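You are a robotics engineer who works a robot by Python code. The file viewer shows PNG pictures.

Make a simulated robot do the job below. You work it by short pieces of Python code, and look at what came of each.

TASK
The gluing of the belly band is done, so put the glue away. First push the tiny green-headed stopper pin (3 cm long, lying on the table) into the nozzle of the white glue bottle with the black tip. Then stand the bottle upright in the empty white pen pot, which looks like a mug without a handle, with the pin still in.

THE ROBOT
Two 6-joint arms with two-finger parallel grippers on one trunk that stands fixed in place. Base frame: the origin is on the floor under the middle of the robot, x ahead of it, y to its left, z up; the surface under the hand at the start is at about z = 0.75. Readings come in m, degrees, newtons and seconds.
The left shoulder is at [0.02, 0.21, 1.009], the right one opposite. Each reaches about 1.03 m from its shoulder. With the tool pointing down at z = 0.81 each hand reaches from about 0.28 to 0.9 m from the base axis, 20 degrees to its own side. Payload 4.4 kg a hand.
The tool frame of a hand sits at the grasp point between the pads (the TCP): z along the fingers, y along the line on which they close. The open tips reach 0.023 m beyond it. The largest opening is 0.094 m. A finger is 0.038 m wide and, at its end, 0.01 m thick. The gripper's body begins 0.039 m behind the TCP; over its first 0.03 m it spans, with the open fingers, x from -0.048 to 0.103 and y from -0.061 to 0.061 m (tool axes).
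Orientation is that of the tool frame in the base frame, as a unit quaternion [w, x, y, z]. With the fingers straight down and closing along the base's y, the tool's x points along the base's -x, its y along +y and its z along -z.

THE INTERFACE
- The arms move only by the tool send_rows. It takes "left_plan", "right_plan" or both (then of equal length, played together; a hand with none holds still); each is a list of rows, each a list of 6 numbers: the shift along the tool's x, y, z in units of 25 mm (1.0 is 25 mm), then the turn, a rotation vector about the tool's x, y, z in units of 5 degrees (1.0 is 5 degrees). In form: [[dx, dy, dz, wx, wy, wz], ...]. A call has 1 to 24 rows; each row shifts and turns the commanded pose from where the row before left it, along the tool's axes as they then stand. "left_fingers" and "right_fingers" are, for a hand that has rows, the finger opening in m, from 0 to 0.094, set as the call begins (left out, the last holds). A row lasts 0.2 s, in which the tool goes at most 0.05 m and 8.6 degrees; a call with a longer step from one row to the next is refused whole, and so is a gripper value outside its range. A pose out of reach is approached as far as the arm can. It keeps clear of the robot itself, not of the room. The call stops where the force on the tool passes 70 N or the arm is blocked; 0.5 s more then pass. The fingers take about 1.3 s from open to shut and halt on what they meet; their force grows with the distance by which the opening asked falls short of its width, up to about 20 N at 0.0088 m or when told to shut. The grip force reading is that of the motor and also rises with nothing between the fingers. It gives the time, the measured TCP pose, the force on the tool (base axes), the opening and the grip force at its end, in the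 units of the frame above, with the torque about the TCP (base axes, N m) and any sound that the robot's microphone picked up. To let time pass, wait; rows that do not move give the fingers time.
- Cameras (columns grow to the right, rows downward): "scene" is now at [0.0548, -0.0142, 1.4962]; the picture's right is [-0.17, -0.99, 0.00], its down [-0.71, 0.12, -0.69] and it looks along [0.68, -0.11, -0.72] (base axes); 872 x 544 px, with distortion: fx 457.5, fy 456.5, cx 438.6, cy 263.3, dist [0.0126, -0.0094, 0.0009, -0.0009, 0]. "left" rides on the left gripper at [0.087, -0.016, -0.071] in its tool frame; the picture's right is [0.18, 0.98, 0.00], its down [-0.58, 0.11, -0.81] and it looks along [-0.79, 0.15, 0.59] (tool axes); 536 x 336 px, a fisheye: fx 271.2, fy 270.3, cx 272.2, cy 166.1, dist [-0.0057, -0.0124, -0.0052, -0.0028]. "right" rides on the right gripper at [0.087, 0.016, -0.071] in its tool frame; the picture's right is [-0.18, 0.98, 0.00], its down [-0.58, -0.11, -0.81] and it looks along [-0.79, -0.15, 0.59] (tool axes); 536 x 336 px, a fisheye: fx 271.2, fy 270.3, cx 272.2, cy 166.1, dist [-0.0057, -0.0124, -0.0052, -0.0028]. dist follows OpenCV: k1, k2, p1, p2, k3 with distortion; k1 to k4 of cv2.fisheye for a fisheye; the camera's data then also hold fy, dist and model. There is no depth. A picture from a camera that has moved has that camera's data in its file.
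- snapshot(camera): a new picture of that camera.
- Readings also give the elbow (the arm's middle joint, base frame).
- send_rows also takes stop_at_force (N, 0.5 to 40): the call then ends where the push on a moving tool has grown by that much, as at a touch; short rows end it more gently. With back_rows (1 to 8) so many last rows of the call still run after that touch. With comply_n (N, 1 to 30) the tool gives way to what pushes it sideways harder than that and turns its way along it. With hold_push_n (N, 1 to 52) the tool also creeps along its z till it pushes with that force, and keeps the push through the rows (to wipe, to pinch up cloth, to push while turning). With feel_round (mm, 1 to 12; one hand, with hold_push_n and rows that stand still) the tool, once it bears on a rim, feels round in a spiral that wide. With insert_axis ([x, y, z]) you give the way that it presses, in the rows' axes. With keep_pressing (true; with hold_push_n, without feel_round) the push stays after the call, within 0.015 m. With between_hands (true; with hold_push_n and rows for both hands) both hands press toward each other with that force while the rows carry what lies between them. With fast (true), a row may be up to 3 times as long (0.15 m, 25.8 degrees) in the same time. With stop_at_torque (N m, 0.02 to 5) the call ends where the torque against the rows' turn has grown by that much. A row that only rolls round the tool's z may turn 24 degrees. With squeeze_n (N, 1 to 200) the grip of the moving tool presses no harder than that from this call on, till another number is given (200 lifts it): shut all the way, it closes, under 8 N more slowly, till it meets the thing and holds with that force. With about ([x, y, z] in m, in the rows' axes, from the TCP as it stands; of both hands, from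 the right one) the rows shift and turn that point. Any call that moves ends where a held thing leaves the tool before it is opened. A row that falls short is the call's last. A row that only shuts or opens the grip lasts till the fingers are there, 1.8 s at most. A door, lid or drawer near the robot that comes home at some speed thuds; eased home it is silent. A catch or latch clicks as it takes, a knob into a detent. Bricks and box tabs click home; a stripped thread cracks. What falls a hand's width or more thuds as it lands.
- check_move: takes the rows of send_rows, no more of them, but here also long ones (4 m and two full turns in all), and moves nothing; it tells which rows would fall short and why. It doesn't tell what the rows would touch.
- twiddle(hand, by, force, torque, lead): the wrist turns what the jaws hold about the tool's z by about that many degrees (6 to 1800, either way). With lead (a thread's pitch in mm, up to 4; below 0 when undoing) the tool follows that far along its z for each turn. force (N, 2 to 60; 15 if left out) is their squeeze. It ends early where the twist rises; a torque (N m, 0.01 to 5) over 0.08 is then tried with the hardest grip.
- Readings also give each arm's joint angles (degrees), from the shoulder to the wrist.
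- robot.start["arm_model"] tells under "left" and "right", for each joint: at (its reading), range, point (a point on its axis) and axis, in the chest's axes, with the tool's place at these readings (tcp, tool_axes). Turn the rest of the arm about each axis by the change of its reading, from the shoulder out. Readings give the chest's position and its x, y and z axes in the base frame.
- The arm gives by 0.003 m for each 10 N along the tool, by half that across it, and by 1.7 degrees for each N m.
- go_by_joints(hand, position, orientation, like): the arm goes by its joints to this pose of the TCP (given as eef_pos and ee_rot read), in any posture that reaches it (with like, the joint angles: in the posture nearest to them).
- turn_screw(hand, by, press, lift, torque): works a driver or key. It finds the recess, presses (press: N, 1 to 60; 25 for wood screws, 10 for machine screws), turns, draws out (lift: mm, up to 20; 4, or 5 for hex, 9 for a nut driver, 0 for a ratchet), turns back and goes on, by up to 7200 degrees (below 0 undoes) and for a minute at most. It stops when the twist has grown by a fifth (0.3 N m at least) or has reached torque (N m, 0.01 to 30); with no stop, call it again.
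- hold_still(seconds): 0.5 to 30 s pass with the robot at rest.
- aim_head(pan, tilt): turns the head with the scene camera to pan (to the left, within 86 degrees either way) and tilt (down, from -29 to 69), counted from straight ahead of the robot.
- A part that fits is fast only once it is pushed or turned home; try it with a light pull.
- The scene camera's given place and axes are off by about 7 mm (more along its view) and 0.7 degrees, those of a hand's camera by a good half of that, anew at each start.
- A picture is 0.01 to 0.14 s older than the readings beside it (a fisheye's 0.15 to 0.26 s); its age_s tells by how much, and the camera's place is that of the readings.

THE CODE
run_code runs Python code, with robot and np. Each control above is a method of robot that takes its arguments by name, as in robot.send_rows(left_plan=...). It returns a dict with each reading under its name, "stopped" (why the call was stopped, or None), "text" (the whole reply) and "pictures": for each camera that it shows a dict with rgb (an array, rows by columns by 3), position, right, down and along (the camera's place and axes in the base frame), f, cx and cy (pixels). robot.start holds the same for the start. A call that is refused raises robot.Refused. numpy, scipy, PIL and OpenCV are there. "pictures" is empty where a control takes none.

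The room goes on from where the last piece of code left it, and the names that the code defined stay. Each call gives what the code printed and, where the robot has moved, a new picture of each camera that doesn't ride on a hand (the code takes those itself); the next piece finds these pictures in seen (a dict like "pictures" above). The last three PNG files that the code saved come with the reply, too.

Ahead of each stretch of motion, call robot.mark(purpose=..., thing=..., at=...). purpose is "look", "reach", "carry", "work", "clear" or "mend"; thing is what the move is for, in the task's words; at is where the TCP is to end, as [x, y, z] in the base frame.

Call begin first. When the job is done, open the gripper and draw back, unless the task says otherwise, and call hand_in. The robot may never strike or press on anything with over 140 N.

Request:
begin()

```text
The code runs in /workdir/runs/start0.
time_s: 0.0
left_eef_pos: [0.6424, 0.2491, 1.0853]
left_ee_rot: [0.0, 0.0, 1.0, 0.0]
left_force: [0.6, -0.6, -0.1]
left_moment: [0.0, -0.01, 0.02]
left_opening: 0.0945
left_grasp_force: 0.1
left_joint angles: [-10.6, 30.0, 0.0, 90.8, -21.8, 64.7, 20.9]
left_elbow: [0.2853, 0.2969, 1.385]
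right_eef_pos: [0.5205, -0.2377, 1.0677]
right_ee_rot: [0.0, 0.0, 1.0, -0.001]
right_force: [-0.8, -0.6, -0.2]
right_moment: [0.01, 0.0, -0.01]
right_opening: 0.0938
right_grasp_force: 0.0
right_joint angles: [-13.6, 17.7, 0.0, 115.4, -24.2, 54.3, 29.1]
right_elbow: [0.1937, -0.3179, 1.4312]
chest position: [0.0, 0.0007, 1.0085]
chest axes: [[1.0, 0.0, 0.0], [0.0, 1.0, 0.0], [0.0, 0.0, 1.0]]
head pan, tilt: [-9.5, 46.2]
at 0 s; pictures: scene
```

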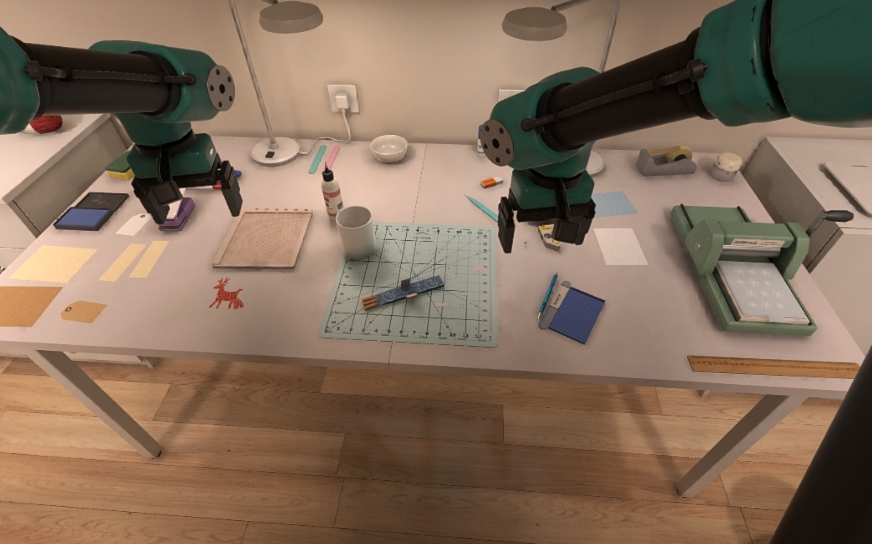

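```python
from PIL import Image
import cv2
print(robot.start.keys())
print(robot.start['arm_model'])
def save(rgb,name,box=None,s=1):
    im=Image.fromarray(np.asarray(rgb).astype(np.uint8))
    if box: im=im.crop(box)
    if s!=1: im=im.resize((int(im.width*s),int(im.height*s)),Image.LANCZOS)
    im.save(name)
S0=robot.snapshot(camera='scene')
print(S0.keys()); print(S0['text'])
p=S0['pictures']['scene']; print({k:v for k,v in p.items() if k!='rgb'})
L0=robot.snapshot(camera='left')['pictures']['left']
R0=robot.snapshot(camera='right')['pictures']['right']
print({k:v for k,v in R0.items() if k!='rgb'})
save(p['rgb'],'s.png',(280,130,660,360),3)
save(L0['rgb'],'l.png',s=2);save(R0['rgb'],'r.png',s=2)
```

```text
dict_keys(['stopped', 'text', 'time_s', 'left_eef_pos', 'left_ee_rot', 'left_force', 'left_moment', 'left_opening', 'left_grasp_force', 'left_joint angles', 'left_elbow', 'right_eef_pos', 'right_ee_rot', 'right_force', 'right_moment', 'right_opening', 'right_grasp_force', 'right_joint angles', 'right_elbow', 'chest position', 'chest axes', 'head pan, tilt', 'pictures', 'arm_model'])
{'left': {'at': [-10.58, 29.95, 0.0, 90.84, -21.85, 64.72, 20.95], 'range': [[-129.0, 129.0], [-84.0, 118.0], [0.0, 0.0], [2.0, 147.0], [-164.0, 164.0], [-115.0, 115.0], [-172.0, 172.0]], 'point': [[0.02, 0.1484, -0.1677], [0.02, 0.2096, 0.0], [0.0889, 0.2392, 0.1186], [0.2844, 0.2951, 0.3783], [0.4052, 0.2652, 0.3621], [0.6431, 0.2496, 0.2546], [0.6431, 0.2496, 0.1846]], 'axis': [[0.0, 0.3429, 0.9394], [0.1837, 0.9234, -0.3371], [0.0, 0.0, 0.0], [0.1837, 0.9234, -0.3371], [-0.8445, 0.3237, 0.4268], [0.3577, 0.9338, -0.0005], [0.0, 0.0006, 1.0]], 'slides': [False, False, False, False, False, False, False], 'tcp': [0.6431, 0.2495, 0.0776], 'tool_axes': [[-1.0, 0.0003, 0.0], [0.0003, 1.0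, -0.0006], [0.0, -0.0006, -1.0]]}, 'right': {'at': [-13.55, 17.67, 0.0, 115.41, -24.22, 54.34, 29.09], 'range': [[-129.0, 129.0], [-84.0, 118.0], [0.0, 0.0], [2.0, 147.0], [-164.0, 164.0], [-115.0, 115.0], [-172.0, 172.0]], 'point': [[0.02, -0.1484, -0.1677], [0.02, -0.2096, 0.0], [0.0614, -0.2461, 0.129], [0.196, -0.3183, 0.4214], [0.3074, -0.2756, 0.3827], [0.5206, -0.2378, 0.2358], [0.5206, -0.2378, 0.1658]], 'axis': [[0.0, 0.3429, -0.9394], [-0.2343, 0.9132, 0.3334], [0.0, 0.0, 0.0], [-0.2343, 0.9132, 0.3334], [0.7101, 0.395, -0.5829], [-0.4861, 0.8739, 0.0001], [0.0, 0.0001, -1.0]], 'slides': [False, False, False, False, False, False, False], 'tcp': [0.5206, -0.2378, 0.0588], 'tool_axes': [[-1.0, 0.0001, 0.0], [0.0001, 1.0, 0.0001], [0.0, 0.0001, -1.0]]}}
dict_keys(['stopped', 'text', 'taken', 'pictures'])
taken
{'position': array([ 0.0548, -0.0142,  1.4962]), 'right': array([-0.1652, -0.9863,  0.    ]), 'down': array([-0.7115,  0.1192, -0.6925]), 'along': array([ 0.683 , -0.1144, -0.7214]), 'f': 457.5, 'cx': 438.6, 'cy': 263.3, 'fy': 456.5, 'dist': array([ 0.0126, -0.0094,  0.0009, -0.0009,  0.    ]), 'model': 'radial', 'age_s': 0.049}
{'position': array([ 0.4337, -0.221 ,  1.1394]), 'right': array([ 1.838e-01,  9.830e-01, -3.000e-04]), 'down': array([ 0.5812, -0.1084,  0.8065]), 'along': array([ 0.7927, -0.1483, -0.5912]), 'f': 271.2, 'cx': 272.2, 'cy': 166.1, 'fy': 270.3, 'dist': array([-0.0057, -0.0124, -0.0052, -0.0028]), 'model': 'fisheye', 'age_s': 0.191}
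at 0 s; pictures: s.png, l.png, r.png
```

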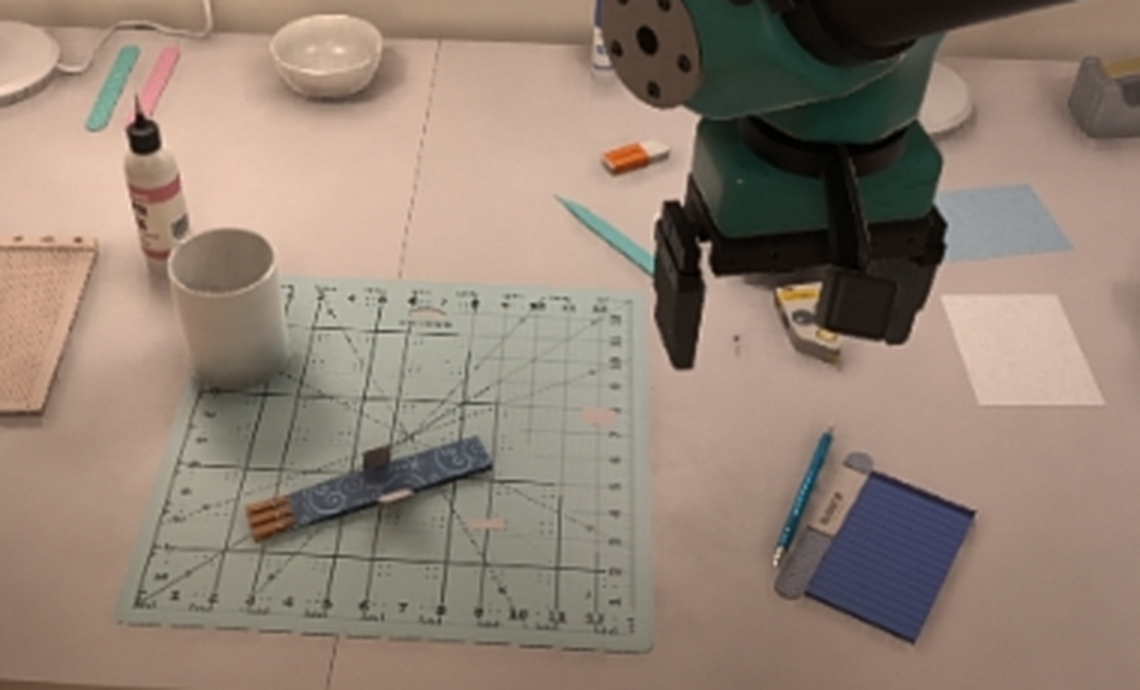

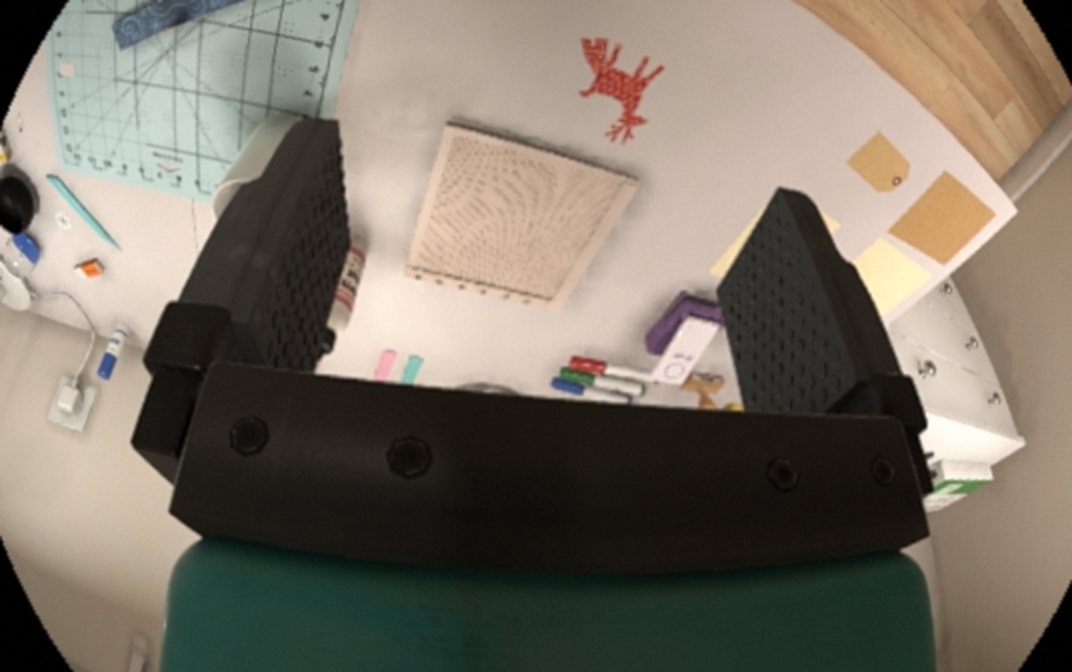

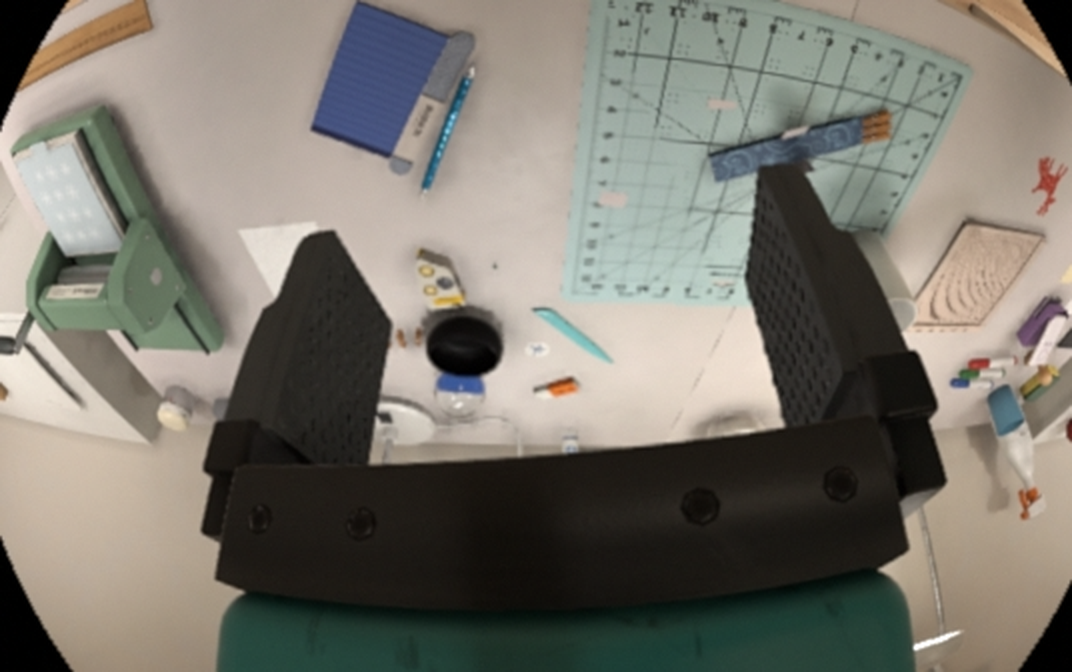

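```python
from scipy.spatial.transform import Rotation as Rot
from scipy.optimize import least_squares
np.set_printoptions(precision=4,suppress=True,linewidth=150)
def K(p): return np.array([[p['f'],0,p['cx']],[0,p['fy'],p['cy']],[0,0,1.]])
def camR(p):
    M=np.array([p['right'],p['down'],p['along']]).T
    u,s,vt=np.linalg.svd(M); return u@vt
def ray(p,u,v):
    pt=np.array([[[u,v]]],float)
    if p['model']=='fisheye': n=cv2.fisheye.undistortPoints(pt,K(p),np.array(p['dist'],float))[0,0]
    else: n=cv2.undistortPoints(pt,K(p),np.array(p['dist'],float))[0,0]
    d=camR(p)@np.array([n[0],n[1],1]); return d/np.linalg.norm(d)
def onz(p,u,v,z=0.75):
    d=ray(p,u,v); o=np.array(p['position']); return o+d*(z-o[2])/d[2]
def proj(p,X):
    X=np.atleast_2d(X).astype(float); c=(X-p['position'])@camR(p)
    if p['model']=='fisheye': r=cv2.fisheye.projectPoints(c[None],np.zeros(3),np.zeros(3),K(p),np.array(p['dist'],float))[0]
    else: r=cv2.projectPoints(c,np.zeros(3),np.zeros(3),K(p),np.array(p['dist'],float))[0]
    return r.reshape(-1,2)
def tri(obs):
    A=np.zeros((3,3));b=np.zeros(3)
    for p,u,v in obs:
        d=ray(p,u,v);M=np.eye(3)-np.outer(d,d);A+=M;b+=M@p['position']
    X=np.linalg.solve(A,b)
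    return X,[proj(p,X)[0]-[u,v] for p,u,v in obs]
def snap(cam,n=8):
    ps=[robot.snapshot(camera=cam)['pictures'][cam] for i in range(n)]
    q=dict(ps[-1]); q['rgb']=np.mean([x['rgb'].astype(float) for x in ps],0); q['sd']=np.std([x['rgb'].astype(float) for x in ps],0).mean(); return q
from PIL import ImageDraw
def crop(p,u,v,w,h=None,s=8,name=None,marks=None,gain=1.0,grid=10):
    h=h or w
    x0=int(round(u-w/2));y0=int(round(v-h/2))
    im=Image.fromarray(np.clip(np.asarray(p['rgb'],float)*gain,0,255).astype(np.uint8)).crop((x0,y0,x0+w,y0+h)).resize((w*s,h*s),Image.BICUBIC)
    d=ImageDraw.Draw(im)
    for x in range(x0,x0+w):
        if x%grid==0: X=(x-x0+.5)*s; d.line([X,0,X,8],fill=(255,255,0)); d.text((X+2,8),str(x),fill=(255,255,0))
    for y in range(y0,y0+h):
        if y%grid==0: Y=(y-y0+.5)*s; d.line([0,Y,8,Y],fill=(255,255,0)); d.text((10,Y-4),str(y),fill=(255,255,0))
    if marks is not None:
        for m in marks:
            X=(m[0]-x0+.5)*s;Y=(m[1]-y0+.5)*s; d.ellipse([X-2,Y-2,X+2,Y+2],outline=(255,0,0))
    if name: im.save(name)
    return im
S=snap('scene');R0=snap('right');L0=snap('left');print(S['sd'],R0['sd'])
crop(S,525,245,50,s=14,name='a.png');crop(R0,247,133,50,s=14,name='b.png');crop(S,345,210,90,120,s=8,name='c.png')
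print(onz(S,525.3,242.5,.752),onz(R0,247,133,.752),tri([(S,525.3,242.5),(R0,247,133)]))
```

```text
0.7059665251543565 3.7788664456217824
[ 0.7928 -0.3451  0.752 ] [ 0.8284 -0.3483  0.752 ] (array([ 0.7465, -0.3226,  0.8157]), [array([ 0.2964, -5.5258]), array([ 0.2009, -7.087 ])])
at 0 s; pictures: a.png, b.png, c.png
```

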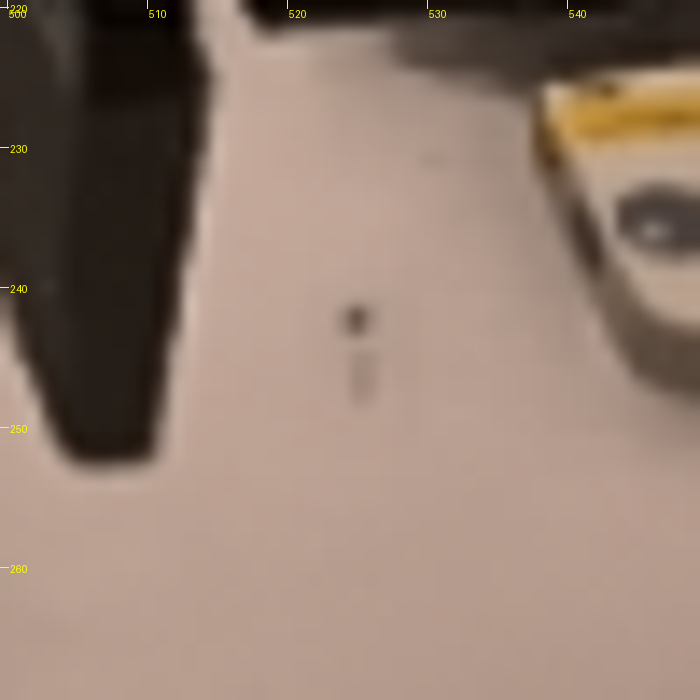

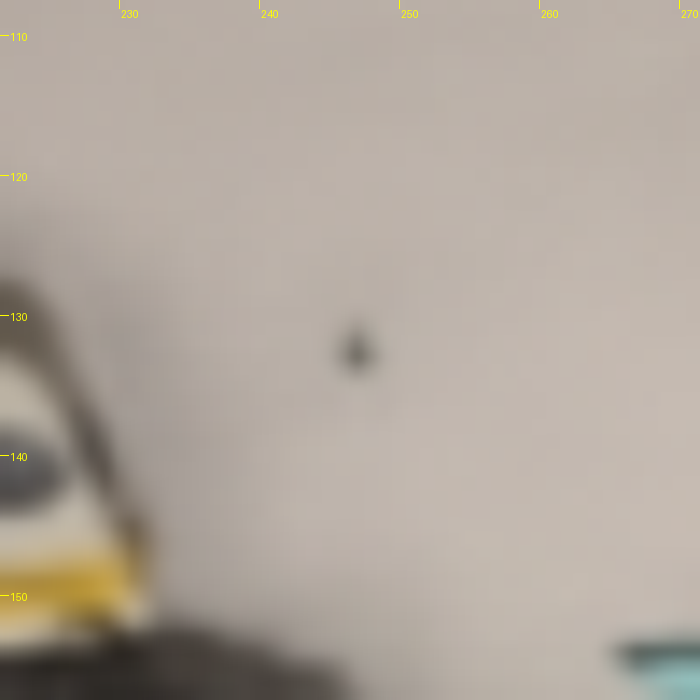

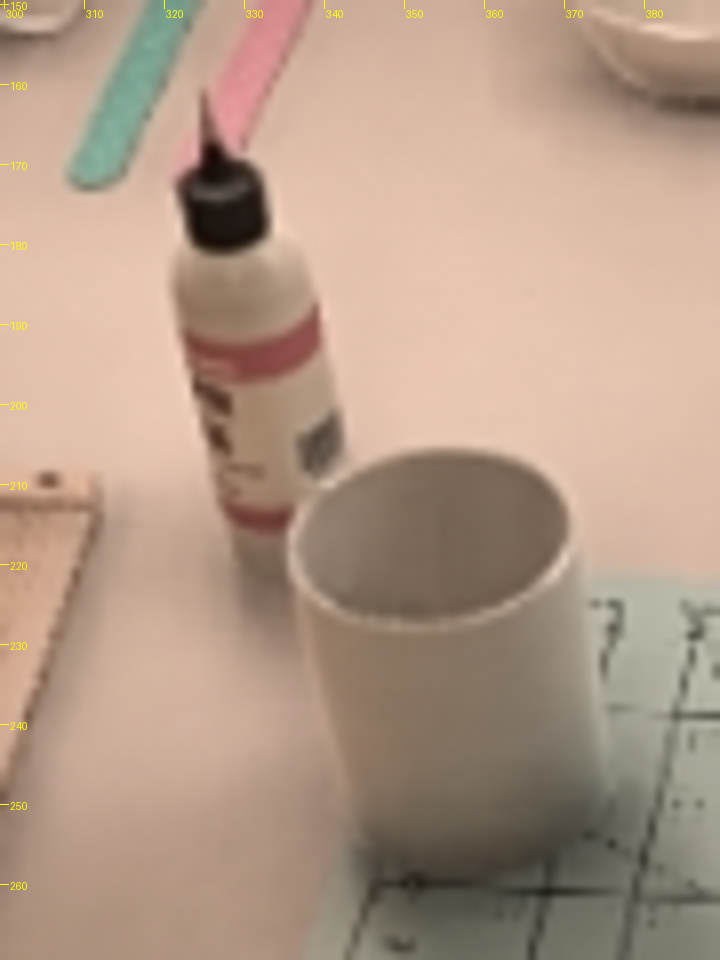

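```python
def rect(p,x0,x1,y0,y1,res,z=0.75):
    xs=np.arange(x1,x0,-res);ys=np.arange(y1,y0,-res)
    X,Y=np.meshgrid(xs,ys,indexing='ij');P=np.stack([X,Y,np.full_like(X,z)],-1).reshape(-1,3)
    uv=fproj(p,P).reshape(len(xs),len(ys),2).astype(np.float32)
    return cv2.remap(np.asarray(p['rgb'],np.float32),uv[...,0],uv[...,1],cv2.INTER_CUBIC).clip(0,255)
def fproj(p,X):
    X=np.atleast_2d(X).astype(float); c=(X-p['position'])@camR(p);k=p['dist']
    if p['model']=='fisheye':
        r=np.hypot(c[:,0],c[:,1])+1e-12;t=np.arctan2(r,c[:,2]);t=np.minimum(t,1.3);td=t*(1+k[0]*t**2+k[1]*t**4+k[2]*t**6+k[3]*t**8)
        x=c[:,0]/r*td;y=c[:,1]/r*td
    else:
        a=c[:,0]/c[:,2];b=c[:,1]/c[:,2];r2=a*a+b*b;g=1+k[0]*r2+k[1]*r2**2+k[4]*r2**3
        x=a*g+2*k[2]*a*b+k[3]*(r2+2*a*a);y=b*g+k[2]*(r2+2*b*b)+2*k[3]*a*b
    return np.stack([p['f']*x+p['cx'],p['fy']*y+p['cy']],-1)
proj=fproj
for n,q in (('a',S),('b',R0),('c',L0)):
    im=Image.fromarray(rect(q,0.5,1.3,-0.6,0.6,0.001).astype(np.uint8));d=ImageDraw.Draw(im)
    for x in np.arange(0.6,1.3,0.1):
        for y in np.arange(-0.5,0.6,0.1):
            u=(0.6-y)*1000;v=(1.3-x)*1000;d.ellipse([u-2,v-2,u+2,v+2],fill=(255,0,0));d.text((u+3,v),'%.1f,%.1f'%(x,y),fill=(0,0,255))
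    im.save(n+'.png')
```

```text
at 0 s; pictures: a.png, b.png, c.png
```

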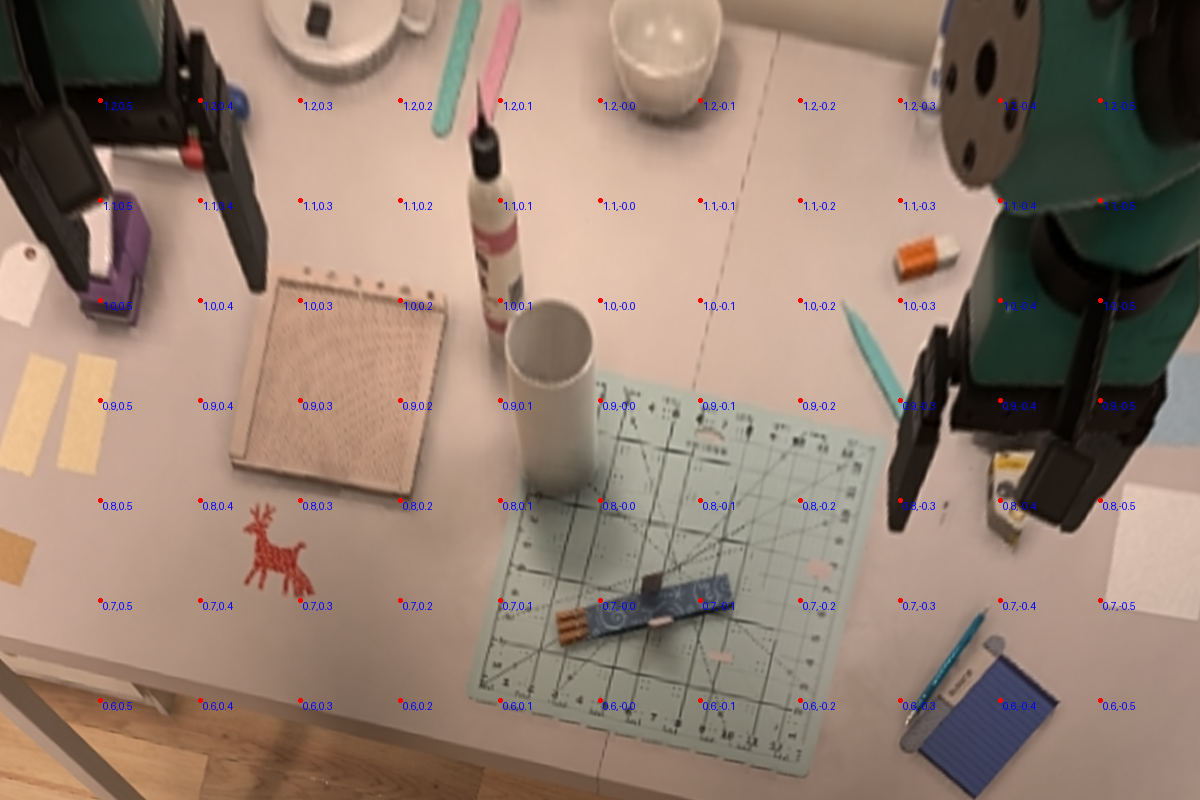

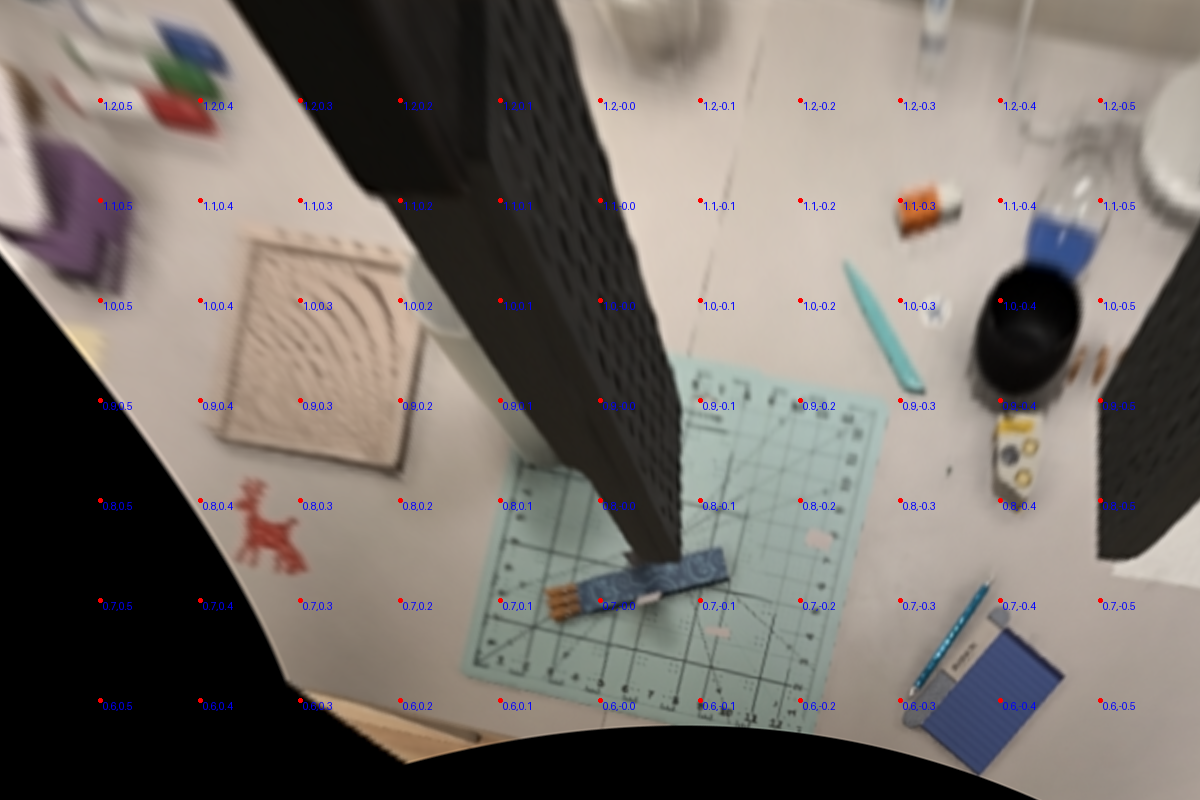

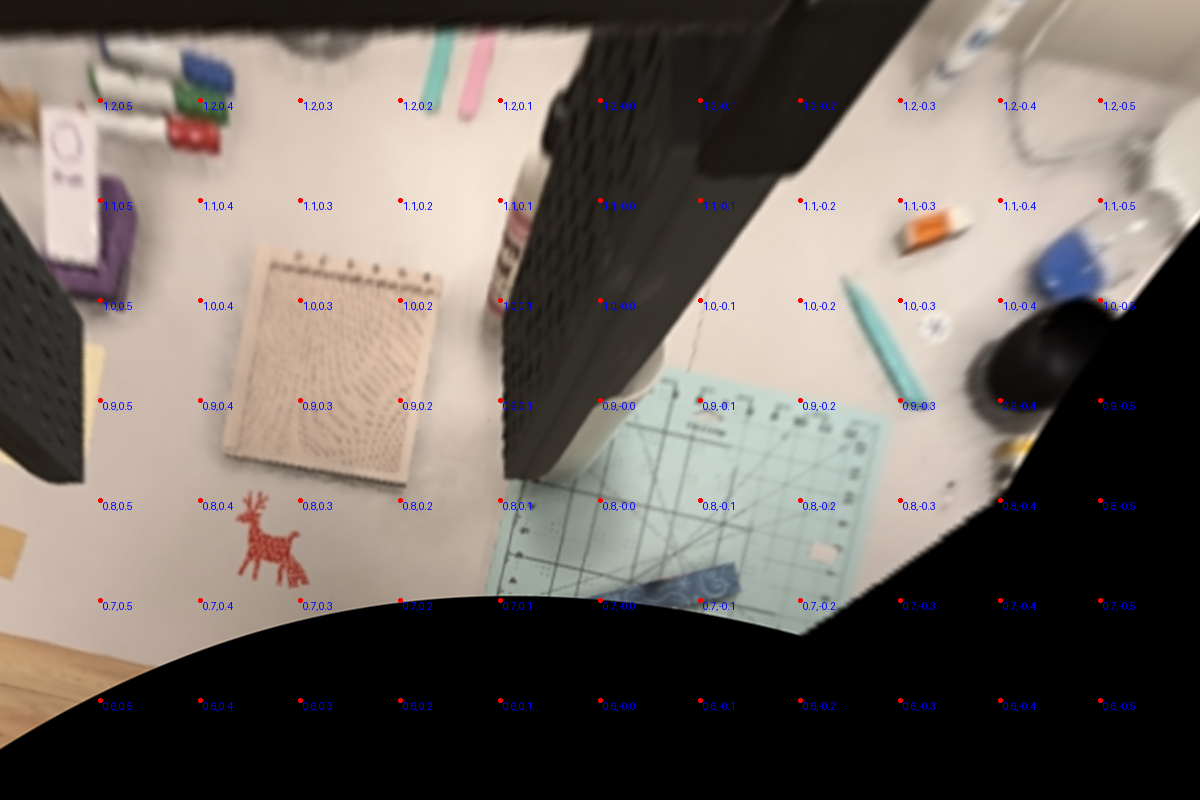

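```python
def gam(p,g=0.55):
    q=dict(p);q['rgb']=255*(np.asarray(p['rgb'],float)/255)**g;return q
crop(gam(R0),280,170,400,220,s=4,name='a.png',grid=20,marks=proj(R0,np.array(robot.start['right_eef_pos'])+np.array([[a,b,-0.023] for a in(-.019,.019) for b in(-.047,.047,-.057,.057)])))
crop(gam(L0),270,150,400,220,s=4,name='b.png',grid=20,marks=proj(L0,np.array(robot.start['left_eef_pos'])+np.array([[a,b,-0.023] for a in(-.019,.019) for b in(-.047,.047,-.057,.057)])))
```

```text
at 0 s; pictures: a.png, b.png
```

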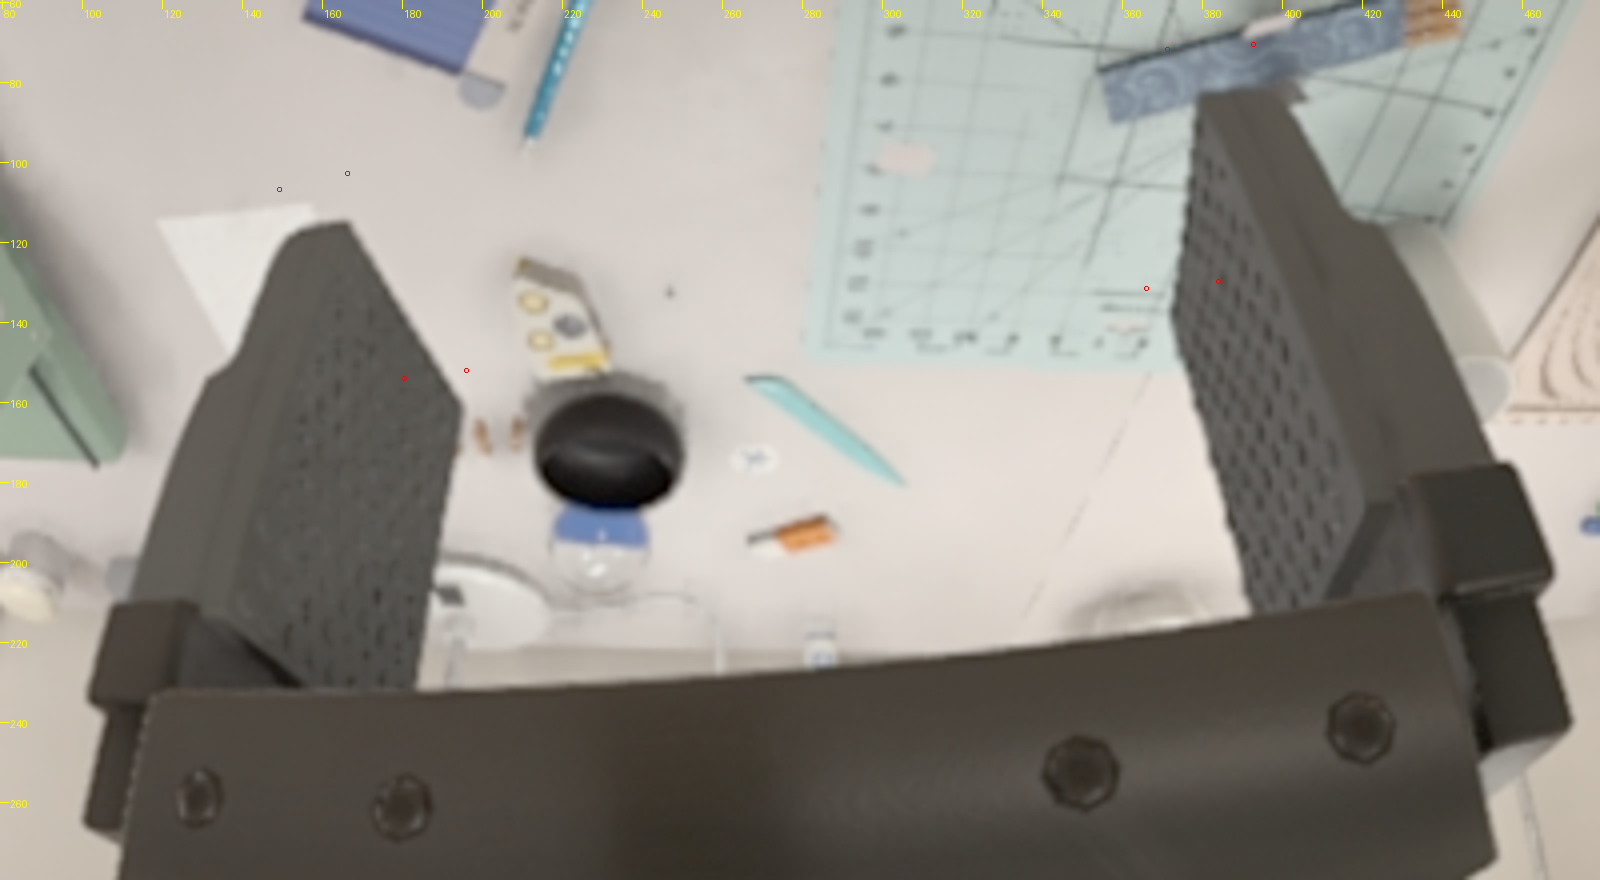

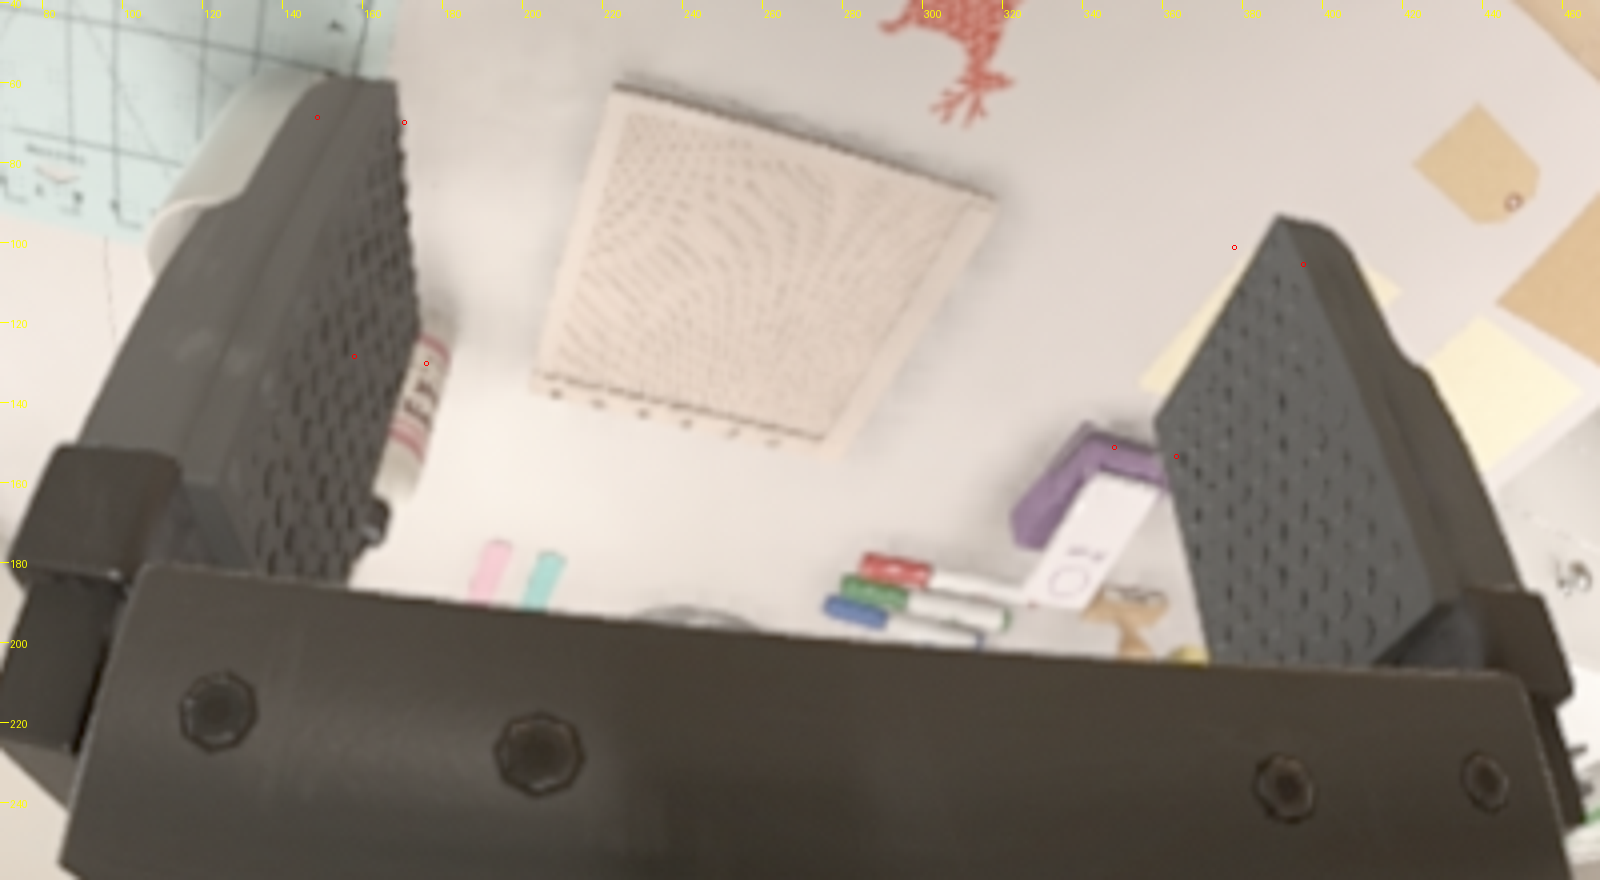

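```python
def Rq(q): return Rot.from_quat([q[1],q[2],q[3],q[0]]).as_matrix()
def qR(R):
    q=Rot.from_matrix(R).as_quat();return np.array([q[3],q[0],q[1],q[2]])
st=robot.start
def pose(r,h): return np.array(r[h+'_eef_pos'],float),Rq(r[h+'_ee_rot'])
S['cam']='scene';S['tool']=(np.zeros(3),np.eye(3))
R0['cam']='right';R0['tool']=pose(st,'right');L0['cam']='left';L0['tool']=pose(st,'left')
CAL={'scene':np.zeros(6),'left':np.zeros(6),'right':np.zeros(6)};ZT=0.75
def cor(p,c=None,e=None):
    c=CAL[p['cam']] if c is None else c
    T=p['tool'][1];q=dict(p);q['position']=p['position']+T@c[:3]
    M=Rot.from_rotvec(T@c[3:]).as_matrix()@camR(p)
    if e is not None:
        q['position']=q['position']+e[:3];M=Rot.from_rotvec(e[3:]).as_matrix()@M
    q['right'],q['down'],q['along']=M.T;return q
def gray(a): return np.log(np.asarray(a,np.float32).mean(-1)+10)
def match(pa,pb,X,half=0.025,srch=0.045,res=0.001,sig=1.5,off=(0,0)):
    A=rect(pa,X[0]-half,X[0]+half,X[1]-half,X[1]+half,res,X[2]);h=half+srch
    B=rect(pb,X[0]+off[0]-h,X[0]+off[0]+h,X[1]+off[1]-h,X[1]+off[1]+h,res,X[2])
    f=lambda I:cv2.GaussianBlur(np.log(I+10),(0,0),sig)
    m=cv2.matchTemplate(f(B),f(A),cv2.TM_CCOEFF_NORMED);i,j=np.unravel_index(m.argmax(),m.shape);sc=m[i,j]
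    if not(0<i<m.shape[0]-1 and 0<j<m.shape[1]-1): return None,0,None
    di=.5*(m[i-1,j]-m[i+1,j])/(m[i-1,j]-2*sc+m[i+1,j]);dj=.5*(m[i,j-1]-m[i,j+1])/(m[i,j-1]-2*sc+m[i,j+1])
    d=np.array([off[0]+srch-(i+di)*res,off[1]+srch-(j+dj)*res,0])
    return proj(pb,X+d)[0],sc,d
feat={'deer':(272,555,0),'deerh':(260,520,0),'deert':(300,585,0),'pink1':(820,568,.002),'pink2':(720,657,.002),'matFR':(870,447,.002),'matNL':(483,688,.002),'logo':(715,445,.002),'folder':(848,308,.002),'pin':(945,505,.002),'eraser':(925,258,.008),'score1':(236,462,.005),'score2':(408,493,.005),'score3':(272,275,.005),'m1':(570,690,.002),'m2':(680,700,.002),'m3':(820,720,.002),'m4':(790,440,.002),'m5':(770,530,.002),'m6':(545,560,.002),'m7':(850,490,.002),'pen':(985,612,.004),'m8':(770,650,.002),'m9':(530,620,.002)}
PICS={'S':S,'R0':R0,'L0':L0};OBS=[];PT={}
for n,(u,v,h) in feat.items():
    X=np.array([1.3-v/1000,0.6-u/1000,0.75]);PT[n]=[X+[0,0,h],h];OBS.append(('S',n,proj(S,X)[0],0.4))
    s=n
    for k,off in(('R0',(0.03,0)),('L0',(0.015,0))):
        uv,sc,d=match(S,PICS[k],X,half=0.022,srch=0.022,off=off,sig=2)
        s+=' | %s %.2f %s'%(k,sc,None if d is None else (d[:2]*1000).round(1))
        if sc>0.75: OBS.append((k,n,uv,0.4))
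    print(s)
```

```text
deer | R0 0.96 [23.5  8.4] | L0 0.99 [10.4  6.7]
deerh | R0 0.97 [24.5  9.2] | L0 0.99 [11.   7.3]
deert | R0 0.97 [23.4  7.6] | L0 0.99 [10.4  5.8]
pink1 | R0 0.93 [29.7 -0.1] | L0 0.85 [16.8 -3.8]
pink2 | R0 0.96 [24.7  2.5] | L0 0.00 None
matFR | R0 0.49 [35.1 -0.3] | L0 0.48 [20.4 -3.2]
matNL | R0 0.90 [22.5  5.6] | L0 0.00 None
logo | R0 0.85 [32.4  3. ] | L0 0.81 [18.2 -0.2]
folder | R0 0.98 [44.3  0.8] | L0 0.96 [25.6  0.2]
pin | R0 0.92 [34.7 -3.2] | L0 0.90 [20.1 -4.4]
eraser | R0 0.98 [48.4 -1.6] | L0 0.94 [ 30.  -11.9]
score1 | R0 0.86 [28.  16.5] | L0 0.95 [10.3  7.8]
score2 | R0 0.84 [28.2 12.1] | L0 0.89 [11.3  5.1]
score3 | R0 0.27 [14.6  0.8] | L0 0.00 None
m1 | R0 0.96 [22.9  4.4] | L0 0.00 None
m2 | R0 0.96 [23.9  2.6] | L0 0.00 None
m3 | R0 0.89 [50.1 -6.1] | L0 0.00 None
m4 | R0 0.94 [34.8  1.1] | L0 0.95 [19.9 -1.9]
m5 | R0 0.86 [30.3  0.3] | L0 0.78 [16.7 -3. ]
m6 | R0 0.90 [26.2  6.5] | L0 0.86 [13.3  1.6]
m7 | R0 0.96 [32.8 -0.4] | L0 0.93 [19.  -3.5]
pen | R0 0.99 [28.8 -4.1] | L0 0.17 [29.3  0.9]
m8 | R0 0.92 [26.   0.4] | L0 0.34 [31.2 -6.3]
m9 | R0 0.92 [24.3  6.6] | L0 0.00 None
at 0 s; pictures: none, as the robot has not moved
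```

```python
OBS=[o for o in OBS if o[1] not in('m3','matFR','score3')]
for n in('m3','matFR','score3'):PT.pop(n)
rp=lambda X,Y:np.array([80+X/4-.5,60+Y/4-.5]);lp=lambda X,Y:np.array([70+X/4-.5,40+Y/4-.5])
FC=[('R0',1,-1,.094,rp(348,221)),('R0',-1,-1,.094,rp(464,406)),('R0',1,1,.094,rp(1198,94)),('R0',-1,1,.094,rp(1170,316)),
    ('L0',1,-1,.094,lp(396,82)),('L0',-1,-1,.094,lp(421,330)),('L0',1,1,.094,lp(1279,214)),('L0',-1,1,.094,lp(1154,419))]
SC=[('R0',0,-1,rp(199,797)),('R0',1,-1,rp(402,806)),('R0',1,1,rp(1080,773)),('R0',0,1,rp(1361,728)),('L0',0,-1,lp(218,711)),('L0',1,-1,lp(539,754)),('L0',1,1,lp(1285,788)),('L0',0,1,lp(1485,782))]
PE={}
def bundle(show=True):
    global ZT,FG
    names=list(PT);pk=[k for k in PICS if PICS[k]['cam']!='scene']
    x0=np.r_[CAL['scene'],CAL['left'],CAL['right'],ZT,[.019,0,.023],[.02,.05,-.05,.02,.025,-.05],np.zeros(6*len(pk)),np.concatenate([PT[n][0] for n in names])]
    def un(x):
        c={'scene':x[:6],'left':x[6:12],'right':x[12:18]};e={k:x[28+6*i:34+6*i] for i,k in enumerate(pk)};o=28+6*len(pk)
        return c,x[18],x[19:22],x[22:28].reshape(2,3),e,{n:x[o+3*i:o+3*i+3] for i,n in enumerate(names)}
    def res(x,det=False):
        c,zt,fg,scw,e,P=un(x);r=[];D=[]
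        Q={k:cor(p,c[p['cam']],e.get(k)) for k,p in PICS.items()};Q0={k:cor(PICS[k],c[PICS[k]['cam']]) for k in set([f[0] for f in FC])}
        for k in PICS:
            oo=[o for o in OBS if o[0]==k]
            if not oo: continue
            d=proj(Q[k],np.array([P[o[1]] for o in oo]))-np.array([o[2] for o in oo]);r.append((d/np.array([o[3] for o in oo])[:,None]).ravel());D+=[(k,o[1],dd) for o,dd in zip(oo,d)]
        for k,a,b,op,uv in FC:
            t,T=PICS[k]['tool'];d=proj(Q0[k],t+T@[a*fg[0],b*(op/2+fg[1]),fg[2]])[0]-uv;r.append(d/0.7);D.append((k,'f',d))
        for k,i,b,uv in SC:
            t,T=PICS[k]['tool'];d=proj(Q0[k],t+T@(scw[i]*[1,b,1]))[0]-uv;r.append(d/0.4);D.append((k,'s',d))
        r+=[c['scene']/np.r_[[.007]*3,[.012]*3],c['left']/np.r_[[.004]*3,[.007]*3],c['right']/np.r_[[.004]*3,[.007]*3],[(zt-.75)/.01],(fg-[.019,0,.023])/.0005]
        r+=[e[k]/np.r_[[.0005]*3,[.001]*3] for k in pk]
        r.append([(P[n][2]-zt-PT[n][1])/(.0007 if PT[n][1]<.003 else .003) for n in names if PT[n][1] is not None])
        return D if det else np.concatenate(r)
    s=least_squares(res,x0,x_scale=.001,loss='soft_l1',f_scale=2,max_nfev=40)
    c,ZT,FG,scw,e,P=un(s.x);CAL.update(c);PE.update(e)
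    for n in names:PT[n][0]=P[n]
    sd=np.sqrt(np.diag(np.linalg.pinv(s.jac.T@s.jac)))
    if show:
        for i,k in enumerate(c):print(k,c[k][:3]*1000,np.degrees(c[k][3:]),'sd',sd[6*i:6*i+3]*1000,np.degrees(sd[6*i+3:6*i+6]))
        print('zt',ZT,sd[18],'fg',FG,'screws',scw,'cost',s.cost)
        print([(k,n,d.round(1)) for k,n,d in res(s.x,True) if np.abs(d).max()>0.9])
bundle();print(PT['pin'])
AM=st['arm_model'];CH=np.array([0,0,1.009])
def fk(h,q,full=False):
    m=AM[h];R=np.eye(3);t=np.zeros(3);pts=[]
    for i in range(7):
        pt=np.array(m['point'][i]);pts.append(R@pt+t+CH)
        if i==2: continue
        a=np.array(m['axis'][i]);Ri=Rot.from_rotvec(a/np.linalg.norm(a)*np.radians(q[i]-m['at'][i])).as_matrix()
        t=t+R@(pt-Ri@pt);R=R@Ri
    out=(R@m['tcp']+t+CH,R@np.array(m['tool_axes']).T)
    return out+(pts,) if full else out
def ik(h,P,R,q0):
    idx=[0,1,3,4,5,6];rg=np.array(AM[h]['range'])[idx]
    def f(x):
        q=np.zeros(7);q[idx]=x;p,M=fk(h,q);return np.r_[(p-P)*1000,np.degrees(Rot.from_matrix(M@R.T).as_rotvec())*3]
    s=least_squares(f,np.clip(np.array(q0)[idx],rg[:,0]+.01,rg[:,1]-.01),bounds=(rg[:,0],rg[:,1]));q=np.zeros(7);q[idx]=s.x;return q,np.sqrt(2*s.cost)
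RD=Rq([0,0,1,0])
def ori(head,pitch,roll=0): # pitch: degrees below level; camera below/behind
    return Rot.from_euler('z',head,degrees=True).as_matrix()@Rot.from_euler('y',-(90-pitch),degrees=True).as_matrix()@RD@Rot.from_euler('z',roll,degrees=True).as_matrix()
print(ori(0,0))
```

```text
scene [ 3.9821 -2.2451 -0.6134] [-0.0006 -0.6962  0.3713] sd [2.8399 3.0959 2.9812] [0.1354 0.231  0.1333]
left [-7.3875 -1.3248  2.0881] [-0.3208 -0.18    0.2544] sd [1.0133 0.3563 1.2367] [0.0829 0.2207 0.1251]
right [ 1.2827 -1.8513  4.9583] [-0.2716  0.2034  0.016 ] sd [1.1197 0.315  1.205 ] [0.0773 0.1966 0.1084]
zt 0.7474573744929238 0.0022916378693757095 fg [0.0182 0.0008 0.0229] screws [[ 0.026   0.0394 -0.0479]
 [ 0.026   0.0216 -0.0478]] cost 13.893426276841053
[('R0', 'f', array([0.3, 0.9]))]
[array([ 0.8196, -0.3461,  0.7493]), 0.002]
[[-0.  0.  1.]
 [ 0.  1.  0.]
 [-1.  0. -0.]]
at 0 s; pictures: none, as the robot has not moved
```

```python
Sc,Rc,Lc=cor(S),cor(R0),cor(L0)
cp=lambda X,Y:(300+X/8-.5,150+Y/8-.5)
print('pin head',onz(Sc,525,242.3,ZT+.002),onz(Rc,247,132.7,ZT+.002),'tip',onz(Sc,525.4,249,ZT))
def circ(c,r,n=60):
    a=np.linspace(0,2*np.pi,n,endpoint=False);return np.array(c)+r*np.stack([np.cos(a),np.sin(a),0*a],1)
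rim=[cp(*x) for x in[(291,545),(320,487),(380,457),(450,448),(520,463),(565,500),(572,535),(540,585),(480,618),(410,628),(340,612),(302,582)]]
bot=[cp(*x) for x in[(365,835),(400,862),(460,875),(520,865),(570,838),(600,800)]]
def f(x):
    return [np.linalg.norm(onz(Sc,*u,x[2])[:2]-x[:2])-x[3] for u in rim]+[np.linalg.norm(onz(Sc,*u,ZT+.004)[:2]-x[:2])-x[3] for u in bot]
s=least_squares(f,[.87,.04,.85,.04]);print(s.x,s.fun*1000);POT=s.x
b=onz(Sc,*cp(292,535),ZT);print('base',b)
def hz(p,uv,xy):
    d=ray(p,*uv);o=p['position'];t=((xy-o[:2])@d[:2])/(d[:2]@d[:2]);return o+t*d
for n,x in dict(tip=(204,88),captop=(219,180),capbot=(228,222),sh=(245,285)).items():print(n,hz(Sc,cp(*x),b[:2])-[0,0,ZT])
M=np.vstack([circ(POT[:3],POT[3]),circ([*POT[:2],ZT+.002],POT[3]),circ(b,.021,20),circ(b+[0,0,.095],.021,20),circ(b+[0,0,.118],.012,12),circ(b+[0,0,.134],.012,12),b+[0,0,.162]])
crop(Sc,345,210,90,120,s=8,name='a.png',marks=proj(Sc,M));crop(gam(Lc),145,120,110,150,s=7,name='b.png',marks=proj(Lc,M));crop(gam(Rc),425,160,110,150,s=7,name='c.png',marks=proj(Rc,M))
```

```text
pin head [ 0.8199 -0.3469  0.7495] [ 0.8204 -0.3468  0.7495] tip [ 0.7993 -0.342   0.7475]
[0.8647 0.0462 0.8457 0.0388] [-0.1731  1.3936  0.7628 -0.1737 -0.8534 -0.4349 -0.0122 -0.0136  0.5855  0.5509 -0.1126 -0.2258 -1.7457 -0.5606  0.5667  0.5088  0.1525 -0.2151]
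base [0.9935 0.0997 0.7475]
tip [0.9937 0.098  0.1654]
captop [0.9935 0.0992 0.1343]
capbot [0.9935 0.0992 0.1196]
sh [0.9937 0.0981 0.0967]
at 0 s; pictures: a.png, b.png, c.png
```

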